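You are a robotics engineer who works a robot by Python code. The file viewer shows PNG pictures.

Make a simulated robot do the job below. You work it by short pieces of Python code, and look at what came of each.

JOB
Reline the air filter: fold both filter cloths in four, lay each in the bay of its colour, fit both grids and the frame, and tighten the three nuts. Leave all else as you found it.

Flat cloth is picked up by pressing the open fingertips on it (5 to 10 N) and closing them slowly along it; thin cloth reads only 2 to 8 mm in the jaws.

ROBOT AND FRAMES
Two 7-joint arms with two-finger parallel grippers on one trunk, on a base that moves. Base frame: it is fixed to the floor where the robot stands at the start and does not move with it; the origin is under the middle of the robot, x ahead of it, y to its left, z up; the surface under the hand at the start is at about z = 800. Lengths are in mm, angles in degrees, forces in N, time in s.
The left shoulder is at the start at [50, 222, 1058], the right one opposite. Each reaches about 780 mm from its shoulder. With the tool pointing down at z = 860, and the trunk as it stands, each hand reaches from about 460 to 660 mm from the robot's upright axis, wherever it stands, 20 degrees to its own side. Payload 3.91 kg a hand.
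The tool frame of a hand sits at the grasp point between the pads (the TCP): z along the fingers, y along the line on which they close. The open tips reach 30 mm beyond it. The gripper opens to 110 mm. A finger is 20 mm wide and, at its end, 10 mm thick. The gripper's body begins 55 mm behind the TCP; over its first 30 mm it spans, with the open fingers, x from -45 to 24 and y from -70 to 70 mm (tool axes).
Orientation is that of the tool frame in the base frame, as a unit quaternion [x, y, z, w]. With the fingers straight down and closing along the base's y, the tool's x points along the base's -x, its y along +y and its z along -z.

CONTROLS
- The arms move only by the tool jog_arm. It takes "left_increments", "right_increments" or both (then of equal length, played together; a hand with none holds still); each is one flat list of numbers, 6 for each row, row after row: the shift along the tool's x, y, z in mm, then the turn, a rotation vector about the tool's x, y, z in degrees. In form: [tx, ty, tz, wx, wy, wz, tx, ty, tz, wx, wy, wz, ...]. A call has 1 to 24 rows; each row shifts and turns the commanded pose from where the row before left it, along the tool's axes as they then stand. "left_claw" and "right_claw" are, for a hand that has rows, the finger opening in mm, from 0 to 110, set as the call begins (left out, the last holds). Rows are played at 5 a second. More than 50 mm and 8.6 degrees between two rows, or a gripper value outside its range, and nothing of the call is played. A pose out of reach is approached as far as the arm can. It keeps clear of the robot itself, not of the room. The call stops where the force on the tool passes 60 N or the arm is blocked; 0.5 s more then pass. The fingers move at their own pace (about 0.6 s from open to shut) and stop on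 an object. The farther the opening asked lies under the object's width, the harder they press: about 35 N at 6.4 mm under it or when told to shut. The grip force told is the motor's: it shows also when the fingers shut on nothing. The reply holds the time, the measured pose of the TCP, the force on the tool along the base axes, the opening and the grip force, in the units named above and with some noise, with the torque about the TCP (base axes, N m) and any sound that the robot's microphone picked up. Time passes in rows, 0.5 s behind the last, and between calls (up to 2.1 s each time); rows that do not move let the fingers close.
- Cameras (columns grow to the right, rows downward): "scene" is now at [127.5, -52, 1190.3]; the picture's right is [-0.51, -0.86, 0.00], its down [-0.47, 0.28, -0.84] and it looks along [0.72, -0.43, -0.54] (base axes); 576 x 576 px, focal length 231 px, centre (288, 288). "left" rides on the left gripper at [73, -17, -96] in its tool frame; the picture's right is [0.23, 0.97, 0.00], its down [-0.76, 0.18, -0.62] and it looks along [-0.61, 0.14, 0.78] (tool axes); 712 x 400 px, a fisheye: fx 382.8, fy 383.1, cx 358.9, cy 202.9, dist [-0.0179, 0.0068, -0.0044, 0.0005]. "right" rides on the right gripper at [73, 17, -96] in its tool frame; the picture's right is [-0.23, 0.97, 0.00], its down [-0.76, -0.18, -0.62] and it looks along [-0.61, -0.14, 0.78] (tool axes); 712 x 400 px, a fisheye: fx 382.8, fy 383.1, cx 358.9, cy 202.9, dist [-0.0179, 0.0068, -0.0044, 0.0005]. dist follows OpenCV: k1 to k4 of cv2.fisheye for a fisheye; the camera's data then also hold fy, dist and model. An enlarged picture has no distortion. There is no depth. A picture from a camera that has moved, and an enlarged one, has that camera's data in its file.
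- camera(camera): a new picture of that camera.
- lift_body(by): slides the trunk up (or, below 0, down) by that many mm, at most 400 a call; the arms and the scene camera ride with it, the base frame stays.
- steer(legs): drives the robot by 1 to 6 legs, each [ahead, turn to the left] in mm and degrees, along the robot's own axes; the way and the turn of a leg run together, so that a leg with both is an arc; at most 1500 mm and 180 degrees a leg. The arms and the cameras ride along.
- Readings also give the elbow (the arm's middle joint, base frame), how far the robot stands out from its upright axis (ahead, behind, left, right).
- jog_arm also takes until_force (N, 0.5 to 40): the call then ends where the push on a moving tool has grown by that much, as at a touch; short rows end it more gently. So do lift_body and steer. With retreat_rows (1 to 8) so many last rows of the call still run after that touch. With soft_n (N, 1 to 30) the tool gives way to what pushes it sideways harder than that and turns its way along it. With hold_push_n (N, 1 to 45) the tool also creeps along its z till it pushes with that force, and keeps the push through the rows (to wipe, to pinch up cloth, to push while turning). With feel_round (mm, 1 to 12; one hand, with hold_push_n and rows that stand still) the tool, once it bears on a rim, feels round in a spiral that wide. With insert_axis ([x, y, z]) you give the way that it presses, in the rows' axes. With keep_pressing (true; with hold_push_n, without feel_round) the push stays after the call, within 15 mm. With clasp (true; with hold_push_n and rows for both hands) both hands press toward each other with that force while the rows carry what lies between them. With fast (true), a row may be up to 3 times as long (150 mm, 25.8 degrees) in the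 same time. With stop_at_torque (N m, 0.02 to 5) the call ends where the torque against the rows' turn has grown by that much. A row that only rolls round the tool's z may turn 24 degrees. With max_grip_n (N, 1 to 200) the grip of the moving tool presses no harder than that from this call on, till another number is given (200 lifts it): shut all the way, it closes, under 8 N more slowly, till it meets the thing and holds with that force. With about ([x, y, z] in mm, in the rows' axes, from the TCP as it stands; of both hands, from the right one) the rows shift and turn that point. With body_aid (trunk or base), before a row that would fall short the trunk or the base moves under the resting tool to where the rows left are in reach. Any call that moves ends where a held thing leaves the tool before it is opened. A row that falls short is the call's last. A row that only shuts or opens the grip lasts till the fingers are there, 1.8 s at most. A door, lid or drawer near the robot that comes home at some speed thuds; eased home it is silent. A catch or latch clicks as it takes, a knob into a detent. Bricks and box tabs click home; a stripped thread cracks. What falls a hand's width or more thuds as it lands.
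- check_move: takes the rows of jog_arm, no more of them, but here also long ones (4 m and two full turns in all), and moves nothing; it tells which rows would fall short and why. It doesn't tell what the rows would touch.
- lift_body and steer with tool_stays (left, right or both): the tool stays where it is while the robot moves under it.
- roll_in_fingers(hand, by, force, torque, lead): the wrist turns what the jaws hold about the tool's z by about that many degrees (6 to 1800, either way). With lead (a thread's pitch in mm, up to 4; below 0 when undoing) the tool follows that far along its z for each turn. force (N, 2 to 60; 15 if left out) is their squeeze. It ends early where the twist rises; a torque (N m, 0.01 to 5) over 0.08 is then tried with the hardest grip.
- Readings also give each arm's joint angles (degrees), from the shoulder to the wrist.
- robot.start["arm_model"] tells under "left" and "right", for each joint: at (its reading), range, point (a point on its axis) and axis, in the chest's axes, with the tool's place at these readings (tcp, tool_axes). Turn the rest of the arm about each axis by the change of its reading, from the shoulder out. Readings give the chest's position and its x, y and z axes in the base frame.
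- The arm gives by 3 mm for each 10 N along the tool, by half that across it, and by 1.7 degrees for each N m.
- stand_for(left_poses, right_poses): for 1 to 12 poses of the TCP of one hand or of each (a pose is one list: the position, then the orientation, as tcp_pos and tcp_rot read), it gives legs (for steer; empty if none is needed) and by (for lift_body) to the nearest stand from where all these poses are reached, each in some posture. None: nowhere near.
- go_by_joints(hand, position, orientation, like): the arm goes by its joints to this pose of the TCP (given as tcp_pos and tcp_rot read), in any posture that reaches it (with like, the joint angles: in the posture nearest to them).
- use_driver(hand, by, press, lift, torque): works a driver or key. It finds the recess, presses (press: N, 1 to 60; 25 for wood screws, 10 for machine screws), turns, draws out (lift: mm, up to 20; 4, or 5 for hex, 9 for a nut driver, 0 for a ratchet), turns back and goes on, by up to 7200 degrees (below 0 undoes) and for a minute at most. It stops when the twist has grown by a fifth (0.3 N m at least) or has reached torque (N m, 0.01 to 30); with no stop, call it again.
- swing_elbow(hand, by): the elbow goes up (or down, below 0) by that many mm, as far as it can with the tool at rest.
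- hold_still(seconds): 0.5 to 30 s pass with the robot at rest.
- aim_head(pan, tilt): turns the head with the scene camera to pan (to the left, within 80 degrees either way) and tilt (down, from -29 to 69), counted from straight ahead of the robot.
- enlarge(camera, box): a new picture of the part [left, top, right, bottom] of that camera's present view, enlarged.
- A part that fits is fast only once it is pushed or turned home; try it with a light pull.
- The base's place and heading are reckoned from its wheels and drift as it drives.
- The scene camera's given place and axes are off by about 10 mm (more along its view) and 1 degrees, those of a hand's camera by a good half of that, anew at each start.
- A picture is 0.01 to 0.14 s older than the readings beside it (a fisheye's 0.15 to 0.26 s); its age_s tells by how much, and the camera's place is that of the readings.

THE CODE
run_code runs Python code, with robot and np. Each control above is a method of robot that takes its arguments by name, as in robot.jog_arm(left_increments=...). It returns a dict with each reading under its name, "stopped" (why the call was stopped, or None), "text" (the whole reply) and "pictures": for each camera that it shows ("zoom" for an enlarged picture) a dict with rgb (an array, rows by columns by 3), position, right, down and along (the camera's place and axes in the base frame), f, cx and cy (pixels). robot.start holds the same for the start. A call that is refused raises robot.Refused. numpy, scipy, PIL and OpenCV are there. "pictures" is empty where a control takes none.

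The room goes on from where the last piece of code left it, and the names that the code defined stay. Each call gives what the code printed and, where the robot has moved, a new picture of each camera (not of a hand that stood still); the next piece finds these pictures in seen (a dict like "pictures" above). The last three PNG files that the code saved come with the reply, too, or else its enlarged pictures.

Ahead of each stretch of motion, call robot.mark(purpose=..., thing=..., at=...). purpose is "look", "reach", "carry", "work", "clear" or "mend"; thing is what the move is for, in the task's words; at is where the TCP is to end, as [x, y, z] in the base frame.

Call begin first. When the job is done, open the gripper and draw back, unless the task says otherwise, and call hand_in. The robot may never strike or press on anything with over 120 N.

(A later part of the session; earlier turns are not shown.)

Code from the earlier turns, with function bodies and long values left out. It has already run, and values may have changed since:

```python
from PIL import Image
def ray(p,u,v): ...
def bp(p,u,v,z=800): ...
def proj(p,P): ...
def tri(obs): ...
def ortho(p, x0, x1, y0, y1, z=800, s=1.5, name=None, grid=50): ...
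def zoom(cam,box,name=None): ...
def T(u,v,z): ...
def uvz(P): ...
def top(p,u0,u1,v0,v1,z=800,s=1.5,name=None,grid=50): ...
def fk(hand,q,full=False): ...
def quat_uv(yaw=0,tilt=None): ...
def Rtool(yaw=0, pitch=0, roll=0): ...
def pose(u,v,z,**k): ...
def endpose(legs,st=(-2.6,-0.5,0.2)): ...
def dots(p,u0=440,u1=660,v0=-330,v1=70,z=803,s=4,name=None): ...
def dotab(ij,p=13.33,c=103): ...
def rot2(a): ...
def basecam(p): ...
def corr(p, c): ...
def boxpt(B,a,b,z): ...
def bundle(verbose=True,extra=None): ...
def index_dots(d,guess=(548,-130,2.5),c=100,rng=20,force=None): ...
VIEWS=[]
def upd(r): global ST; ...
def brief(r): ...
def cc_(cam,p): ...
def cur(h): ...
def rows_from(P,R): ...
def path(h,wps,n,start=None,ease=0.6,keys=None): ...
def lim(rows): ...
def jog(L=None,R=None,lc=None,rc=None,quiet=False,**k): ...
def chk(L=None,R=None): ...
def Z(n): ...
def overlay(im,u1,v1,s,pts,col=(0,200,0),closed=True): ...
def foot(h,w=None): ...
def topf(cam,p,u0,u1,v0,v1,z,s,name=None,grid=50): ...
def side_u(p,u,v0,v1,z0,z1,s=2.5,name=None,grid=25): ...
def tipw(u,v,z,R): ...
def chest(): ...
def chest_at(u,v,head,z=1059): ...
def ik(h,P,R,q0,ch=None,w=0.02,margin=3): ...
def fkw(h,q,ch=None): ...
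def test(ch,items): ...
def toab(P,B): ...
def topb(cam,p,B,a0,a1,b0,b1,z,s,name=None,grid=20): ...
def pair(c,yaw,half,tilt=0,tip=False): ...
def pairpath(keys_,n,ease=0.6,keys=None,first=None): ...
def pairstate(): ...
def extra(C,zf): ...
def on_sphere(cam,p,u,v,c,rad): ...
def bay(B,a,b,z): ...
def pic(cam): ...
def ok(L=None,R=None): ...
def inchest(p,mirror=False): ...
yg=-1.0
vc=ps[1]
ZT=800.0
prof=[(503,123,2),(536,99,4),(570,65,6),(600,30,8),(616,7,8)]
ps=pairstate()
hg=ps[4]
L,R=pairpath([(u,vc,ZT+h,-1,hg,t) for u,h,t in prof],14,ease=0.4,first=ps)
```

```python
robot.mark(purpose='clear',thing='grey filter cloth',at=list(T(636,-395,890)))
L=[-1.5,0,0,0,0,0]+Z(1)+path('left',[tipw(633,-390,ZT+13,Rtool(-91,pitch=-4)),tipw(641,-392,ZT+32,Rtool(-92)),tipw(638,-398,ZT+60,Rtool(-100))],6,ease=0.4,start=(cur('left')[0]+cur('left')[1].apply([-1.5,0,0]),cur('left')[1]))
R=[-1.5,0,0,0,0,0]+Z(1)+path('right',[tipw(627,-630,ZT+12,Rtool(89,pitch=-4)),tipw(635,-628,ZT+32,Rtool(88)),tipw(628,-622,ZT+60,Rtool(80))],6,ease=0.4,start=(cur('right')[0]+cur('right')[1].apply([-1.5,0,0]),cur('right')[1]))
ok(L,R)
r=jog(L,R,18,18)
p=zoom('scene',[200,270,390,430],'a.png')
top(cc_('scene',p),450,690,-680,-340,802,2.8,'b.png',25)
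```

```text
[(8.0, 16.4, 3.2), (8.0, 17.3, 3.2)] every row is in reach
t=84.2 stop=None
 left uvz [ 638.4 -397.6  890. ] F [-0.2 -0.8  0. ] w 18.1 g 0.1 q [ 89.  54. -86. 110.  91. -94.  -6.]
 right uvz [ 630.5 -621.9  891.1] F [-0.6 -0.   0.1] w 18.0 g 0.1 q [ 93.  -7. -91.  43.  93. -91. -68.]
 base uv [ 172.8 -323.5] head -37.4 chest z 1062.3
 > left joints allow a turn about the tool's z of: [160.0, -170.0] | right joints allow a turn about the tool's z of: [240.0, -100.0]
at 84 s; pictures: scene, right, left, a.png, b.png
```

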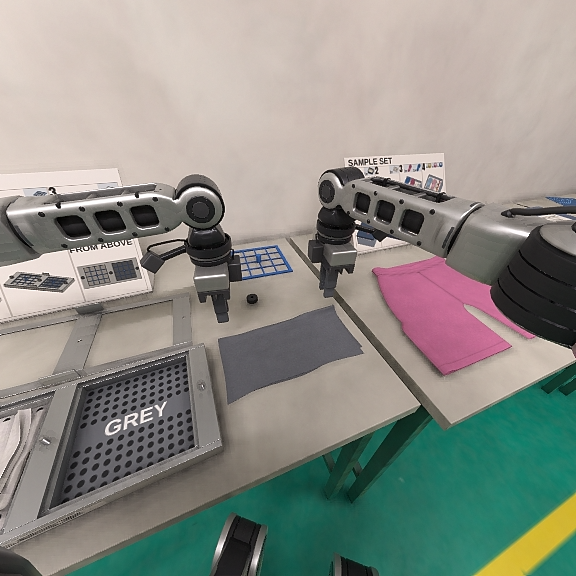

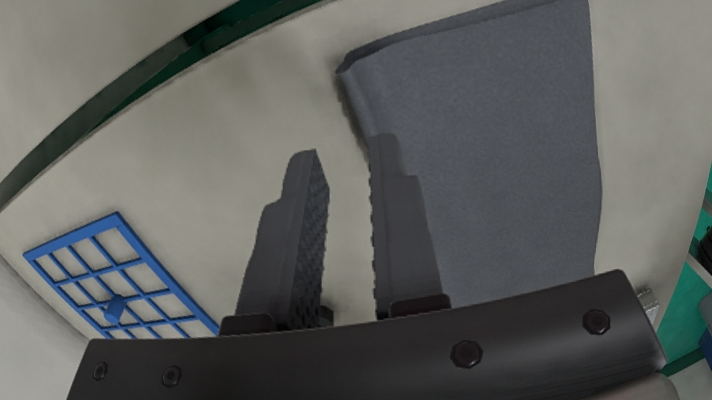

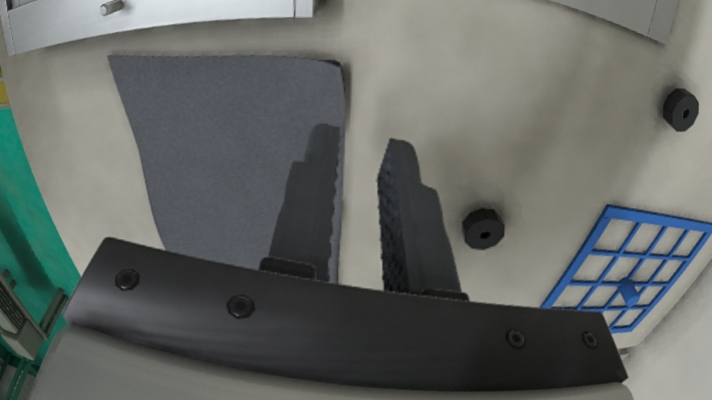

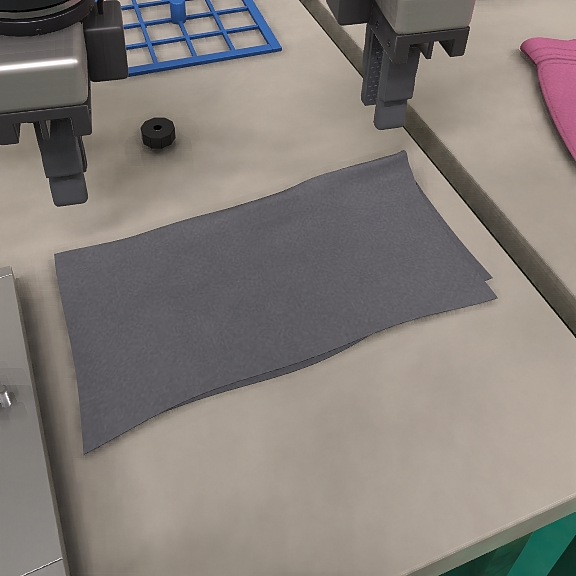

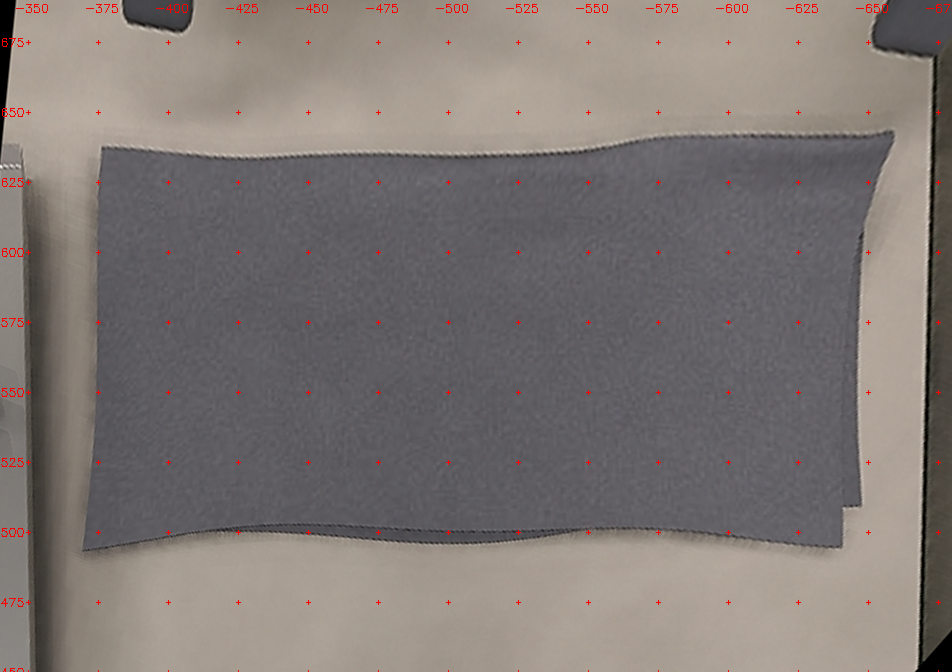

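```python
L=path('left',[((628,-440,885),Rtool(-165)),((616,-510,856),Rtool(-180))],15,keys=[0,0.7,1])
R=path('right',[((545,-580,885),Rtool(17)),((514,-510,856),Rtool(0))],15,keys=[0,0.7,1])
ok(L,R)
robot.mark(purpose='reach',thing='grey filter cloth',at=list(T(616,-510,856)))
r=jog(L,R,32,32)
a=topf('left',pic('left'),480,660,-680,-340,803,2.6); b=topf('right',pic('right'),470,650,-680,-340,802,2.6)
Image.fromarray(np.vstack([a,b])).save('a.png')
```

```text
[(15.0, 17.9, 8.3), (15.0, 19.1, 8.0)] every row is in reach
t=87.7 stop=None
 left uvz [ 615.7 -511.9  855.6] F [-0.5 -1.  -0.2] w 32.2 g 0.0 q [ 87.  32. -88.  94.  88. -91. -81.]
 right uvz [ 511.7 -511.   854.6] F [-0.1  0.7 -0.7] w 31.9 g 0.1 q [ 92.   5. -95.  92.  92. -86.  49.]
 base uv [ 172.8 -323.5] head -37.4 chest z 1058.4
 > left joints allow a turn about the tool's z of: [90.0, -150.0] | right joints allow a turn about the tool's z of: [120.0, -170.0]
at 88 s; pictures: scene, right, left, a.png
```

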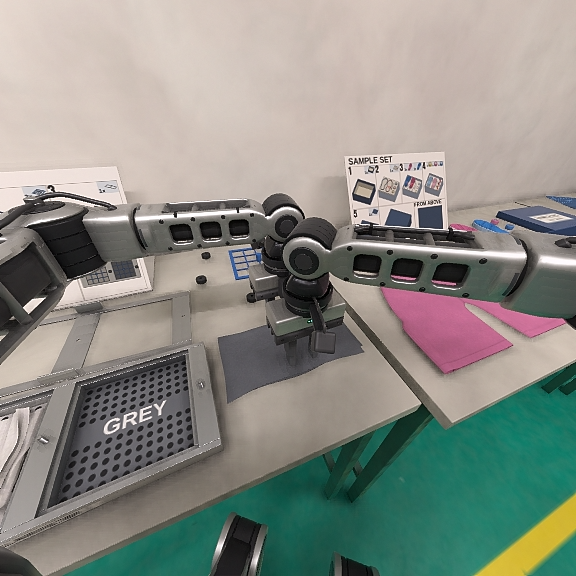

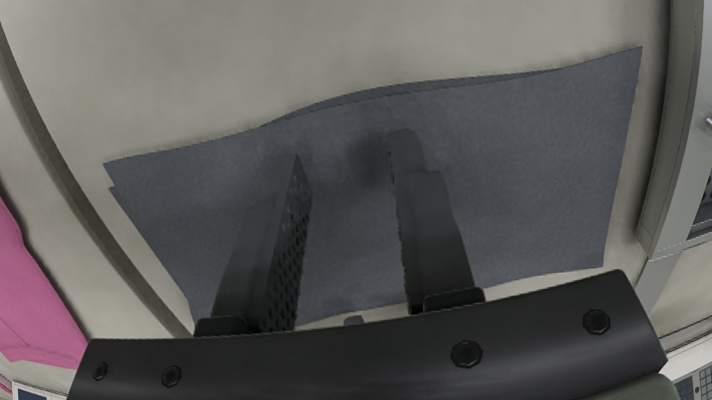

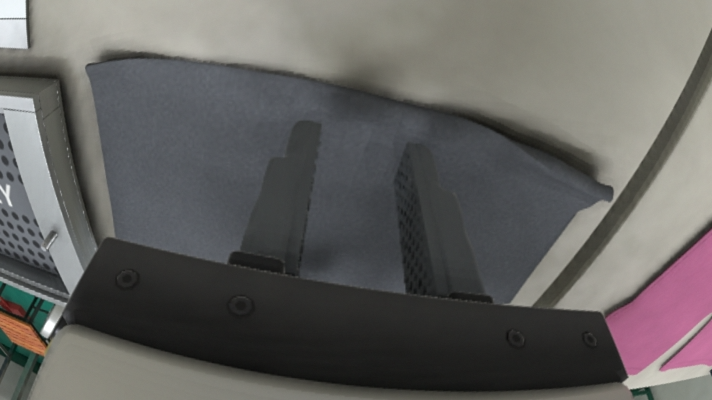

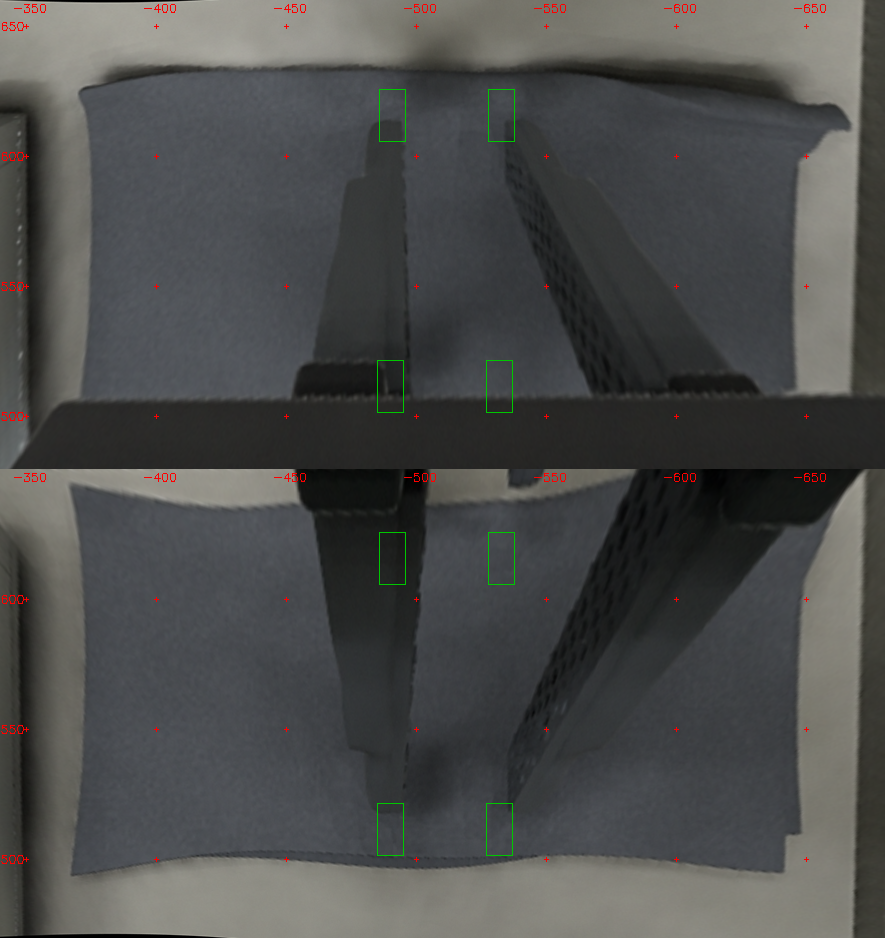

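```python
L=path('left',[((618,-509.5,836),Rtool(-180))],3); R=path('right',[((513.5,-509,836),Rtool(0))],3); ok(L,R)
robot.mark(purpose='reach',thing='grey filter cloth',at=list(T(618,-509.5,832)))
r=jog(L,R,until_force=5,quiet=True)
r=jog(Z(5),Z(5),hold_push_n=8)
robot.mark(purpose='work',thing='grey filter cloth',at=list(T(618,-509.5,832)))
r=jog(Z(6),Z(6),0,0,hold_push_n=8,max_grip_n=30)
a=topf('left',pic('left'),480,660,-680,-340,803,2.6); b=topf('right',pic('right'),470,650,-680,-340,802,2.6)
Image.fromarray(np.vstack([a,b])).save('a.png')
p=zoom('right',[280,80,410,210],'b.png')
```

```text
[(3.0, 8.6, 0.1), (3.0, 8.1, 0.1)] every row is in reach
t=90.1 stop=None
 left uvz [ 618.5 -508.6  831.7] F [0.3 1.4 8.6] w 32.2 g 0.1 q [ 84.  33. -89.  93.  85. -88. -82.]
 right uvz [ 513.2 -507.3  832.6] F [-1.3 -1.   9. ] w 31.9 g 0.4 q [ 90.   4. -97.  91.  90. -83.  49.]
 base uv [ 172.8 -323.5] head -37.4 chest z 1060.5
 > left joints allow a turn about the tool's z of: [90.0, -150.0] | right joints allow a turn about the tool's z of: [120.0, -190.0]
t=92.3 stop=None
 left uvz [ 618.1 -508.8  831.7] F [-1.   0.9  7.1] w 5.3 g 32.6 q [ 84.  33. -89.  94.  85. -88. -82.]
 right uvz [ 514.2 -508.1  831.7] F [ 0.4 -1.4  7.4] w 3.0 g 35.3 q [ 90.   4. -97.  90.  90. -83.  49.]
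 base uv [ 172.8 -323.5] head -37.4 chest z 1060.4
 > left joints allow a turn about the tool's z of: [90.0, -150.0] | right joints allow a turn about the tool's z of: [120.0, -180.0]
at 92 s; pictures: scene, right, left, a.png, b.png
```

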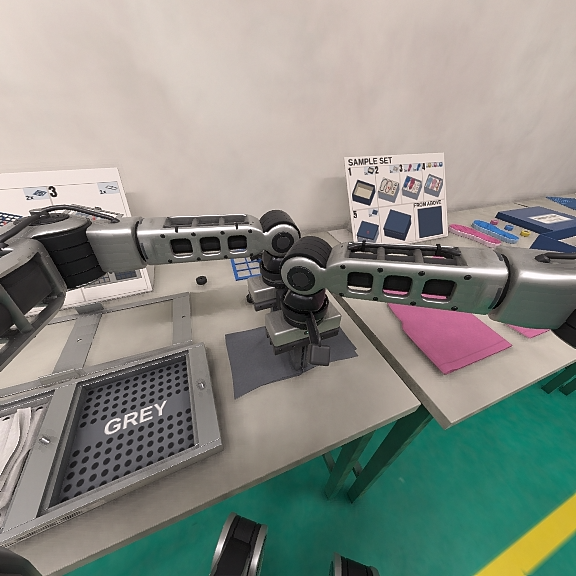

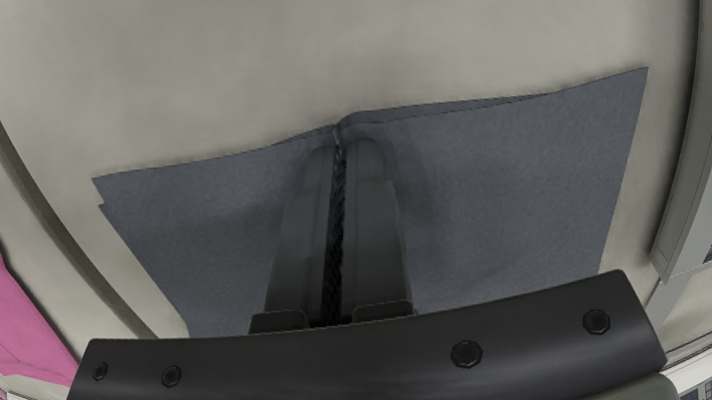

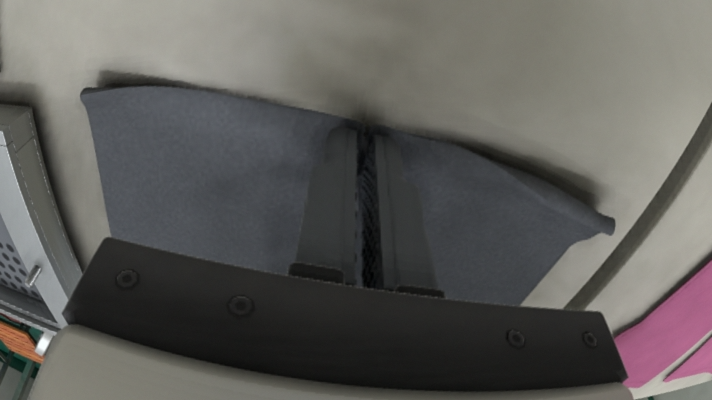

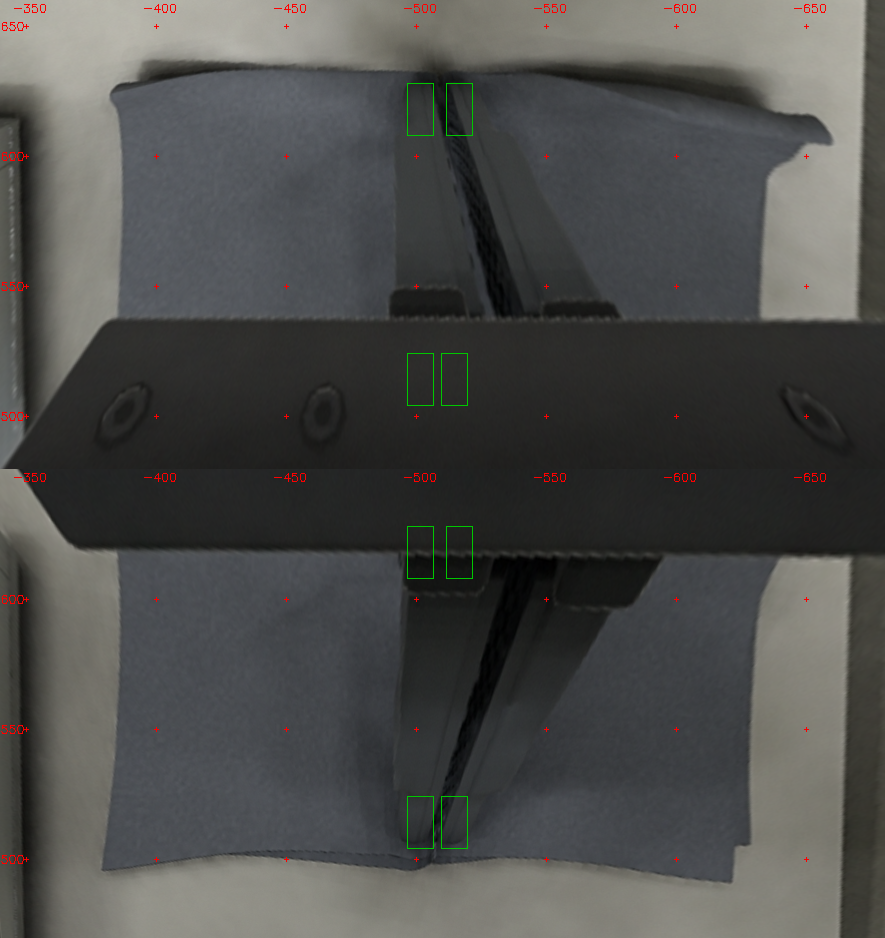

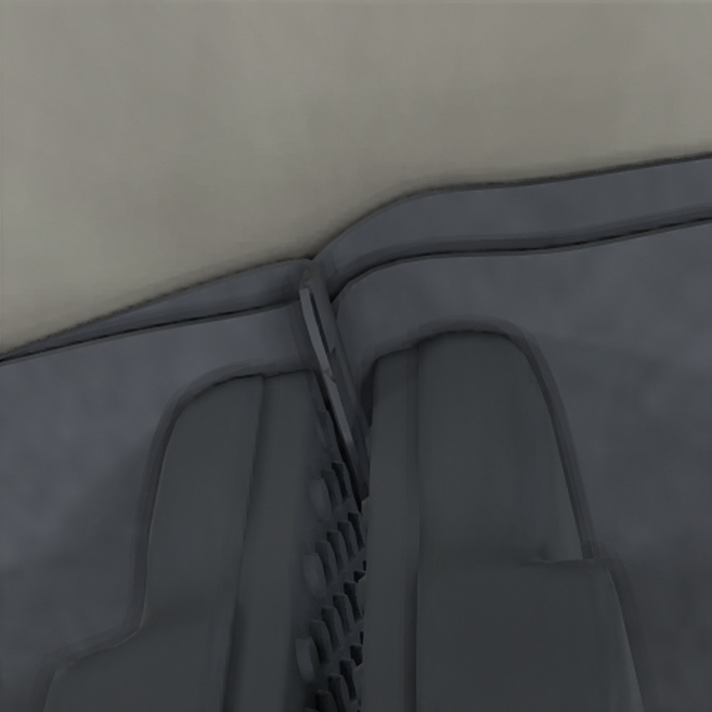

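```python
ps=pairstate(); print(ps); hf=ps[4]+0.3
L,R=pairpath([(566,-509,870,-90,hf,0),(566,-518,940,-80,hf,0),(563,-562,970,-43,hf,0)],16,first=ps,keys=[0,0.25,0.55,1]); ok(L,R)
robot.mark(purpose='work',thing='grey filter cloth',at=list(T(*pair((563,-562,970),-43,hf,0,True)[0][0])))
r=jog(L,R)
assert min(r['left_gripper_width'],r['right_gripper_width'])>1.2
robot.mark(purpose='carry',thing='grey filter cloth',at=list(T(622,-180,1000)))
r=upd(robot.steer(legs=[[0,43]])); brief(r); print(pairstate())
```

```text
[ 566.2 -508.5  801.7  -90.6   51.9   -0.2]
[(16.0, 21.8, 5.9), (16.0, 22.3, 5.9)] every row is in reach
t=95.9 stop=None
 left uvz [ 599.6 -523.9  995.8] F [-0.4 -0.8  0. ] w 4.9 g 31.2 q [ 101.   27.  -81.   88.  100. -104.  -32.]
 right uvz [ 528.1 -599.8  995.4] F [ 0.4  0.5 -0.5] w 3.0 g 35.1 q [ 102.   12.  -82.   80.  100. -102.  -14.]
 base uv [ 172.8 -323.5] head -37.4 chest z 1061.8
 > left joints allow a turn about the tool's z of: [140.0, -150.0] | right joints allow a turn about the tool's z of: [150.0, -150.0]
t=98.7 stop=None
 left uvz [ 619.3 -169.3  995.6] F [-1.1 -1.1 -0.4] w 2.5 g 34.8 q [ 100.   27.  -81.   88.  100. -104.  -32.]
 right uvz [ 620.9 -273.9  996.8] F [-0.1  0.8 -0.1] w 3.0 g 35.1 q [ 101.   12.  -82.   80.  100. -102.  -14.]
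 base uv [ 171.9 -322.1] head 6.7 chest z 1061.8
[ 619.9 -221.5  966.2    0.9   52.2    0.3]
at 99 s; pictures: scene, right, left
```

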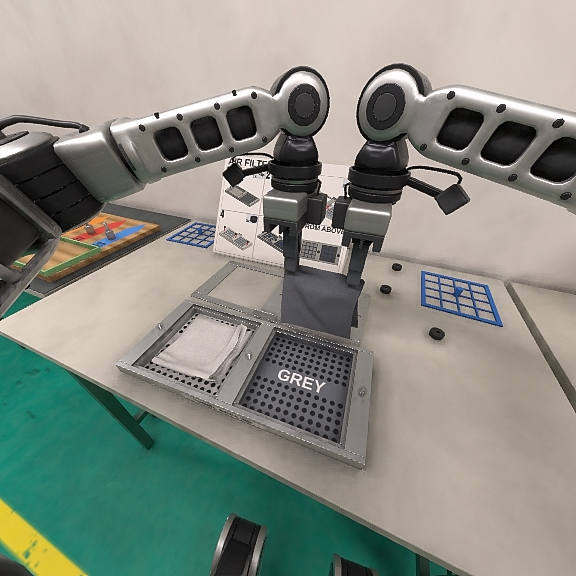

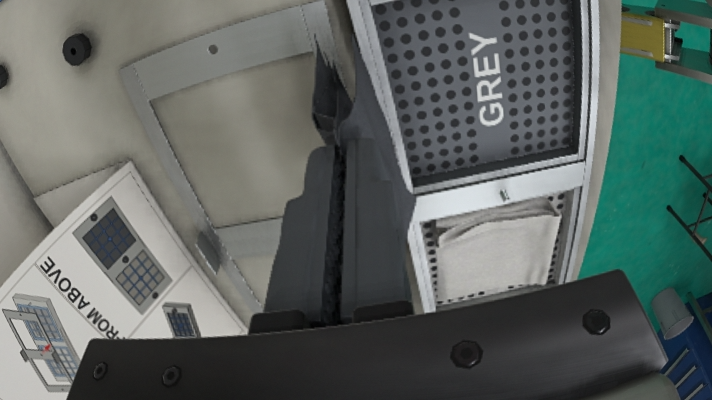

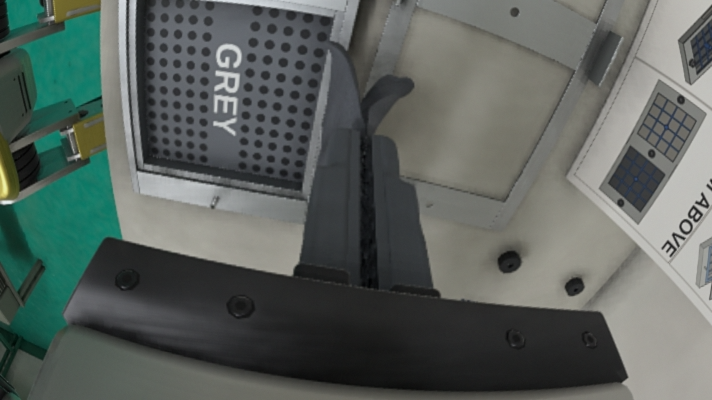

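```python
V4={}
for cam,box in (('scene',[225,320,385,480]),('left',[110,0,340,220]),('right',[360,0,600,200])):
    pz=zoom(cam,box); d=dots(cc_(cam,pz),u0=420,u1=640,v0=-340,v1=-120,z=806.5)
    ij,px,info=index_dots(d,guess=(519,-136,1),rng=16); print(info); VIEWS.append((cam,pz,ij,px,4)); V4[cam]=pz
C,zf,pp,cc,Bs=bundle(extra=extra); CAL=C
B=Bs[4]
V4['far']=zoom('scene',[370,240,510,360],'a.png'); V4['lg']=zoom('scene',[155,200,235,270]); V4['box']=zoom('scene',[110,250,390,490],'b.png')
V4['lfr']=zoom('left',[370,0,660,310]); V4['rfr']=zoom('right',[0,0,340,320]); V4['rw']=zoom('right',[400,160,610,330])
V4['full']=dict(seen)
p1=zoom('left',[300,20,440,160],'c.png')
ps=pairstate(); print(toab(T(*ps[:3]),B))
```

```text
(array([ 514.1, -130.9]), 0.11, 108, 108, [(-1, 0, 11)])
(array([ 514.4, -131.8]), 0.11, 106, 106, [(-1, 0, 11)])
(array([ 515.9, -127.8]), 0.11, 108, 108, [(-1, 0, 11)])
scene [ 3.15  1.37 -1.18 -0.05  0.61 -0.83] +- [0.83 1.05 1.4  0.05 0.13 0.1 ]
left [ 0.25 -0.66 -4.99  0.17  0.03 -0.29] +- [0.76 0.85 1.26 0.05 0.11 0.13]
right [ 4.18 -5.33  2.31  0.35 -0.08  0.41] +- [0.82 1.   1.13 0.05 0.11 0.13]
zf,p,c [806.11  13.18  99.6 ] [1.22 0.05 0.37] box [[ 540.6  -131.52    2.62]
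 [ 543.15 -128.99    3.2 ]
 [ 537.88 -136.96    1.82]
 [ 520.28 -138.49    0.92]
 [ 515.05 -130.03    2.29]] [0.67 0.61 0.16] rms px 0.20394367092807214
E [0.31 1.73 0.86 0.03 0.04 0.09]
[101.1 -95.6 966.2]
at 100 s; pictures: a.png, b.png, c.png
```

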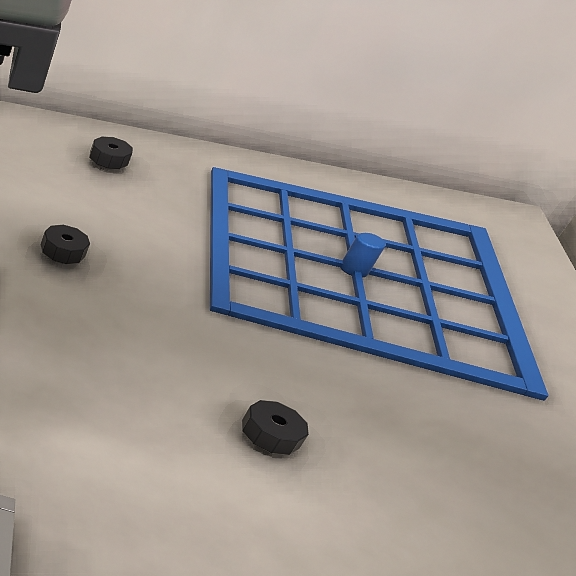

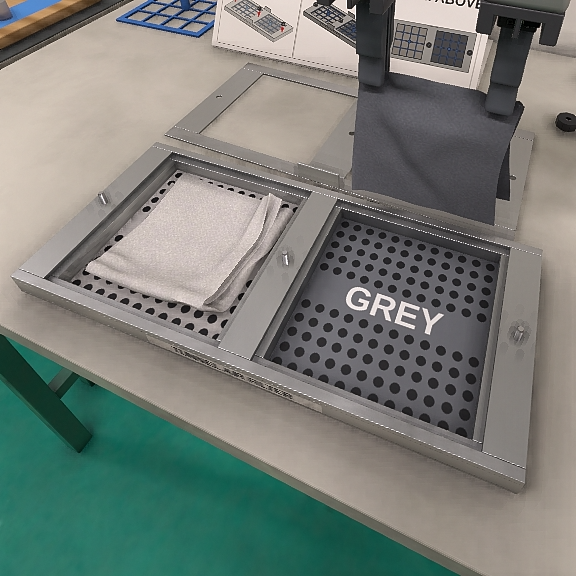

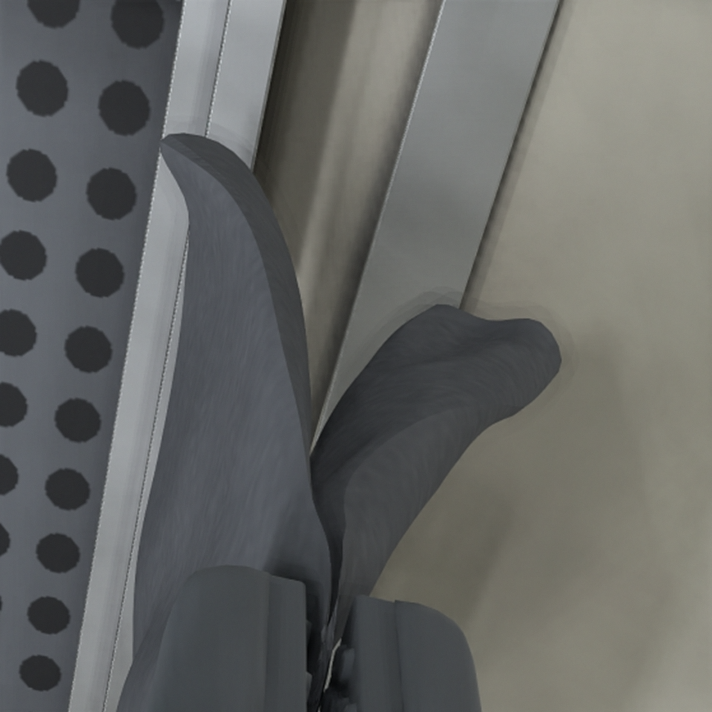

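```python
bw=-99.0; hf=ps[4]
K=[(126,959,0),(133,939,0),(100,929,0),(60,914,-2),(20,889,-5),(-15,858,-8),(-41,831,-11),(-54,818,-12)]
L,R=pairpath([(*bay(B,a,bw,z),B[2],hf,t) for a,z,t in K],21,first=ps,ease=0.35,keys=[0,0.11,0.21,0.32,0.44,0.59,0.75,0.90,1]); ok(L,R)
robot.mark(purpose='carry',thing='grey filter cloth',at=list(T(*pair(bay(B,-54,bw,818),B[2],hf,-12,True)[0][0])))
r=jog(L,R)
print(toab(T(*pairstate()[:3]),B),pairstate())
a=topb('left',pic('left'),B,-110,110,-210,10,812,2.5); b=topb('right',pic('right'),B,-110,110,-210,10,812,2.5)
Image.fromarray(np.hstack([a,b])).save('a.png')
```

```text
[(21.0, 21.0, 1.2), (21.0, 21.0, 1.2)] every row is in reach
t=104.2 stop=None
 left uvz [ 457.3 -179.2  847.6] F [-0.  -1.7  0.8] w 2.5 g 34.6 q [ 85.  40. -93. 140.  71. -90.   5.]
 right uvz [ 462.  -284.2  845.7] F [-0.6  1.6 -0.1] w 3.0 g 35.6 q [ 90.  12. -96. 124.  76. -90.  27.]
 base uv [ 171.9 -322.1] head 6.7 chest z 1062.0
 > left joints allow a turn about the tool's z of: [170.0, -150.0] | right joints allow a turn about the tool's z of: [150.0, -200.0]
[-53.4 -99.4 817.3] [ 465.7 -231.5  817.3    2.4   52.6  -11.7]
at 104 s; pictures: scene, right, left, a.png
```

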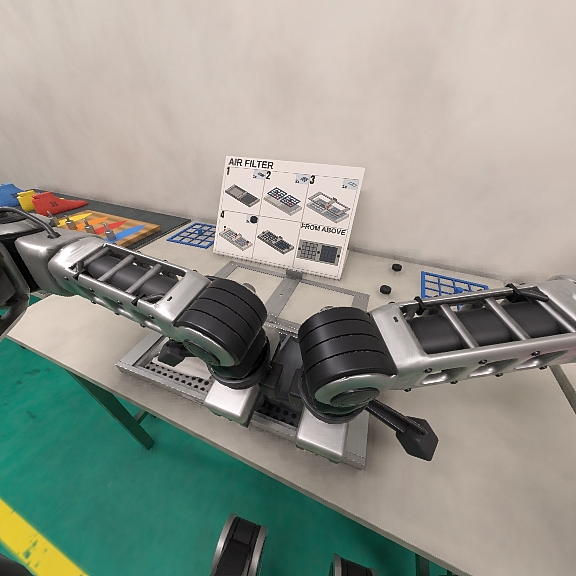

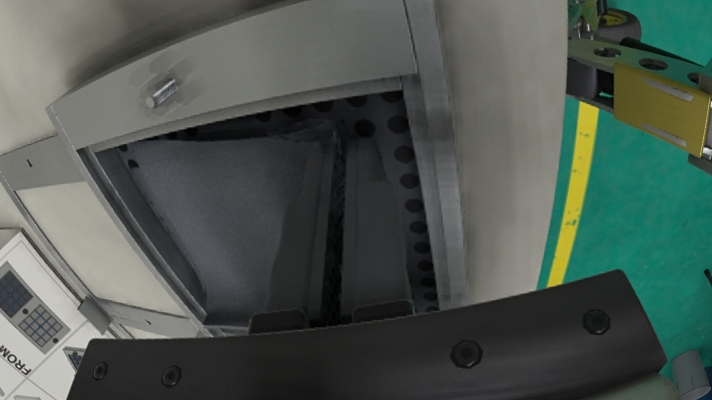

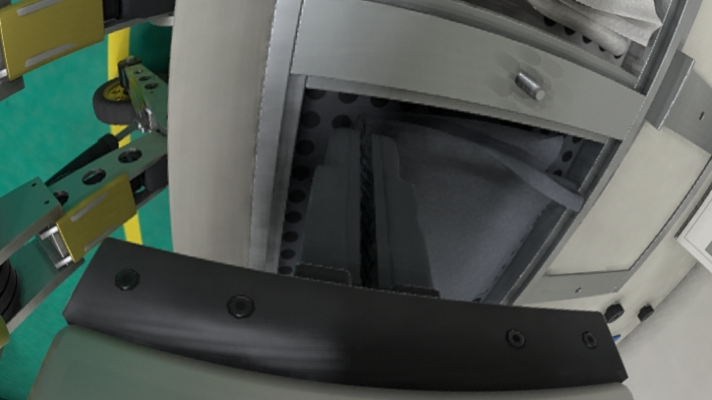

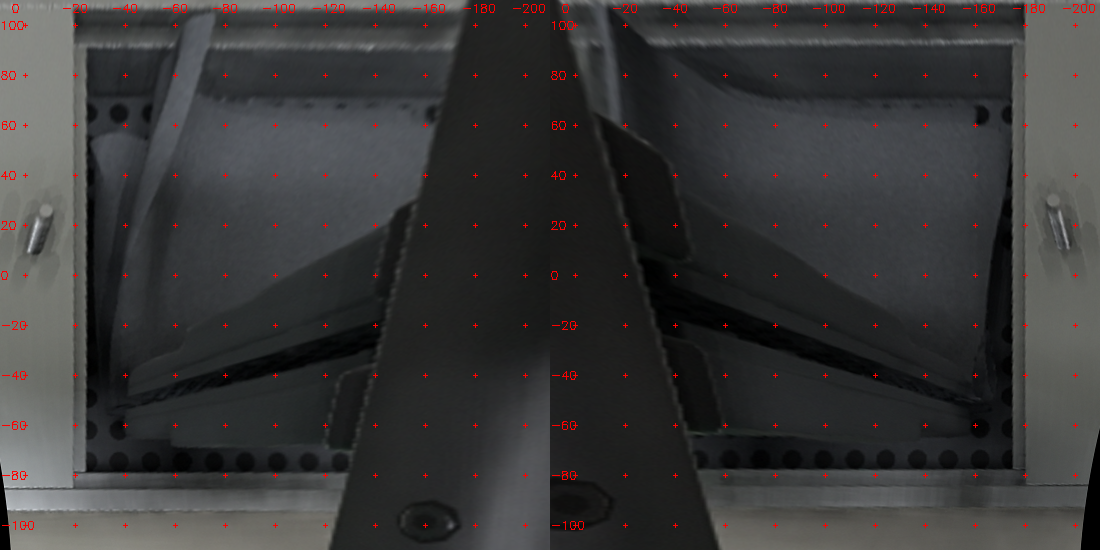

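```python
def bright(p,name,g=0.55):
    im=(255*np.clip(p['rgb']/200.,0,1)**g).astype(np.uint8); Image.fromarray(im).save(name)
p1=zoom('left',[460,100,640,280]); bright(p1,'a.png')
p2=zoom('right',[130,220,290,380]); bright(p2,'b.png')
p3=zoom('scene',[240,300,340,400]); bright(p3,'c.png')
```

```text
at 104 s; pictures: a.png, b.png, c.png
```

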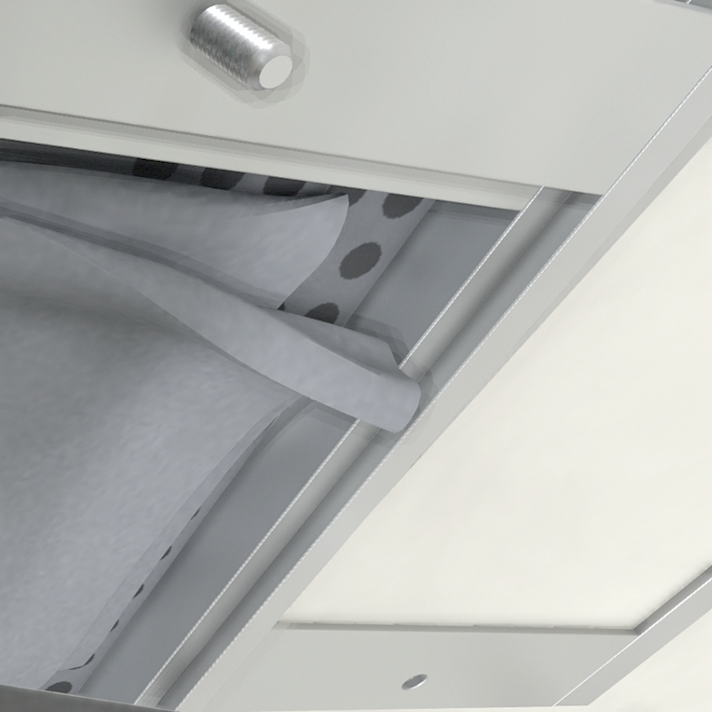

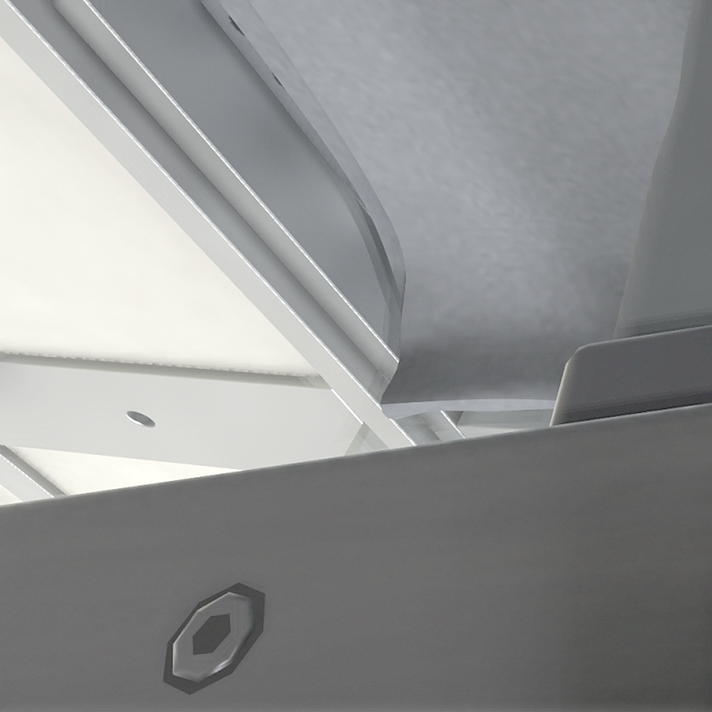

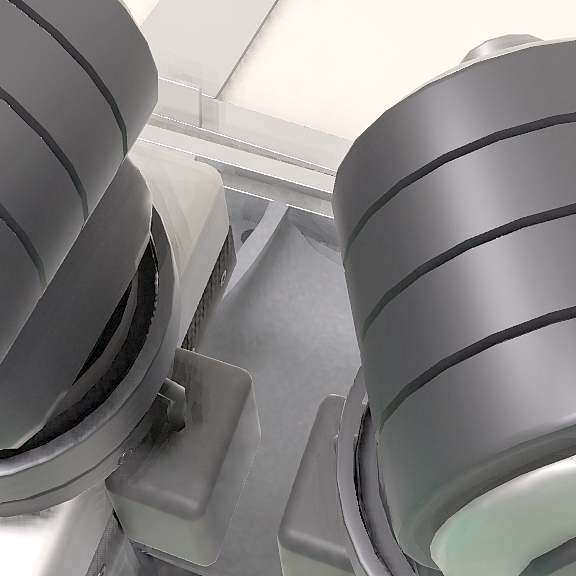

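```python
for o in ([(cc_('left',p1),402,432),(cc_('right',p2),382,404)],[(cc_('left',p1),402,432),(cc_('scene',p3),289,205)],[(cc_('left',p1),422,386),(cc_('scene',p3),272,202)]):
    X,e=tri(o); print(toab(X,B),np.round(e,1))
```

```text
[ 65.5 -55.2 837.4] [0.9 0.9]
[ 66.  -55.8 837.4] [0.7 0.7]
[ 68.5 -48.8 833.4] [0.7 0.7]
at 104 s; pictures: none, as the robot has not moved
```

```python
ps=pairstate(); hf=ps[4]
L,R=pairpath([(*bay(B,-56,bw,826),B[2],hf,-10),(*bay(B,-63,bw,838),B[2],hf+1,-6),(*bay(B,-63,bw,858),B[2],hf+4,0),(*bay(B,-45,bw-5,885),B[2],hf+18,0)],8,first=ps,keys=[0,0.22,0.45,0.68,1])
L=Z(2)+L; R=Z(2)+R; ok(L,R)
robot.mark(purpose='clear',thing='grey filter cloth',at=list(T(*pair(bay(B,-45,bw-5,885),B[2],hf+18,0,True)[0][0])))
r=jog(L,R,16,16)
p1=zoom('left',[290,40,570,320]); bright(p1,'a.png')
p2=zoom('right',[140,60,440,360]); bright(p2,'b.png')
p3=zoom('scene',[225,310,385,470]); bright(p3,'c.png')
```

```text
[(10.0, 15.3, 4.6), (10.0, 15.6, 4.5)] every row is in reach
t=106.9 stop=None
 left uvz [ 471.6 -163.9  915.3] F [ 0.9 -0.  -0.1] w 15.6 g 0.0 q [ 92.  42. -83. 130.  96. -95.  -7.]
 right uvz [ 475.1 -306.3  916.1] F [0.  0.5 0.4] w 16.1 g 0.1 q [ 93.  20. -85. 121.  95. -94.  15.]
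 base uv [ 171.9 -322.1] head 6.7 chest z 1067.4
 > left joints allow a turn about the tool's z of: [160.0, -180.0] | right joints allow a turn about the tool's z of: [160.0, -180.0]
at 107 s; pictures: scene, right, left, a.png, b.png, c.png
```

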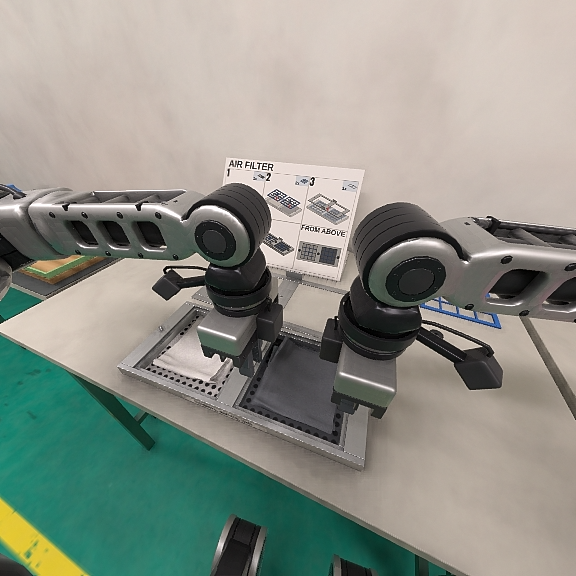

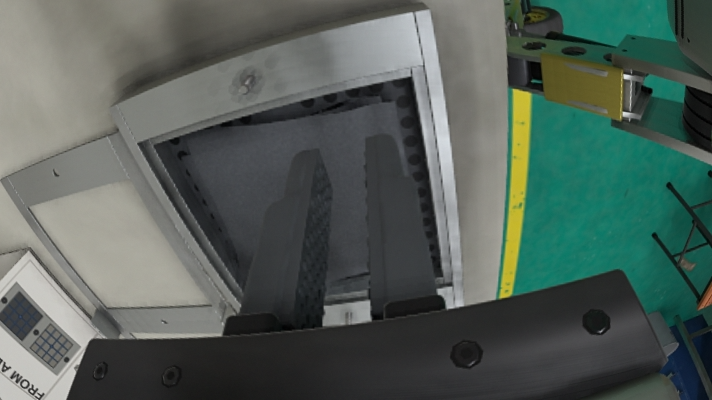

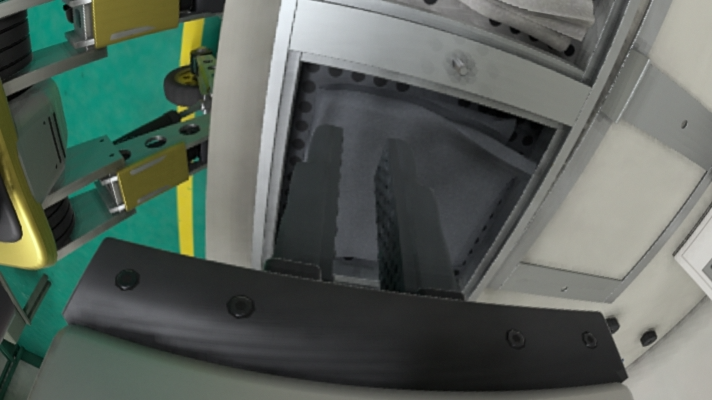

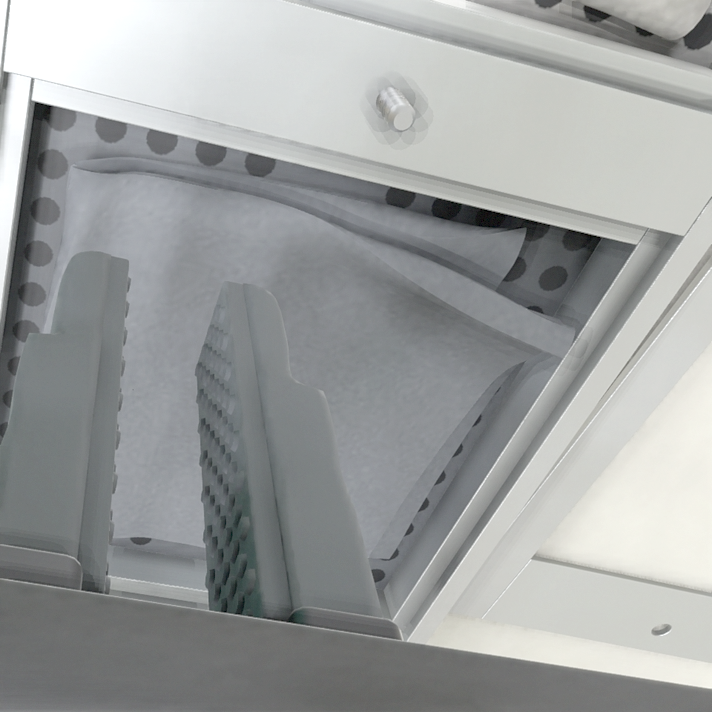

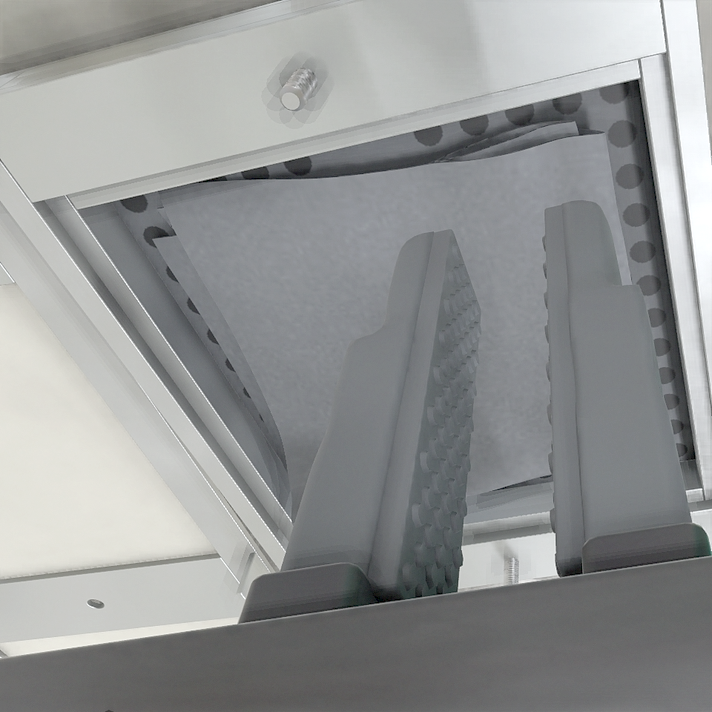

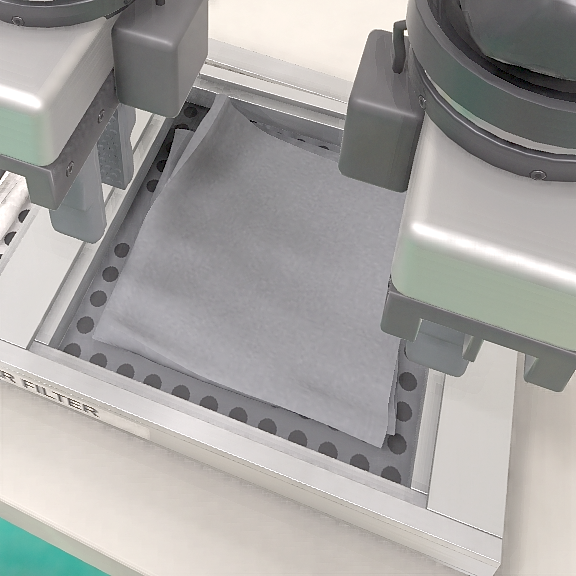

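```python
for o in ([(cc_('left',p1),563,360),(cc_('scene',p3),229,98)],[(cc_('left',p1),576,331),(cc_('scene',p3),217,95)],[(cc_('left',p1),526,228),(cc_('scene',p3),176,129)],[(cc_('left',p1),72,166),(cc_('scene',p3),96,341)]):
    X,e=tri(o); print(toab(X,B),np.round(e,1))
Image.fromarray(V4['rw']['rgb']).save('a.png')
pw=zoom('left',[480,0,620,110],'b.png')
Image.fromarray(V4['box']['rgb'][150:330,170:350]).resize((720,720),Image.BICUBIC).save('c.png')
```

```text
[ 71.6 -51.6 831.5] [2. 2.]
[ 72.8 -44.  828.7] [1.4 1.4]
[ 55.2 -26.1 811.1] [1. 1.]
[-66.7 -37.4 811.8] [0.5 0.5]
at 107 s; pictures: a.png, b.png, c.png
```

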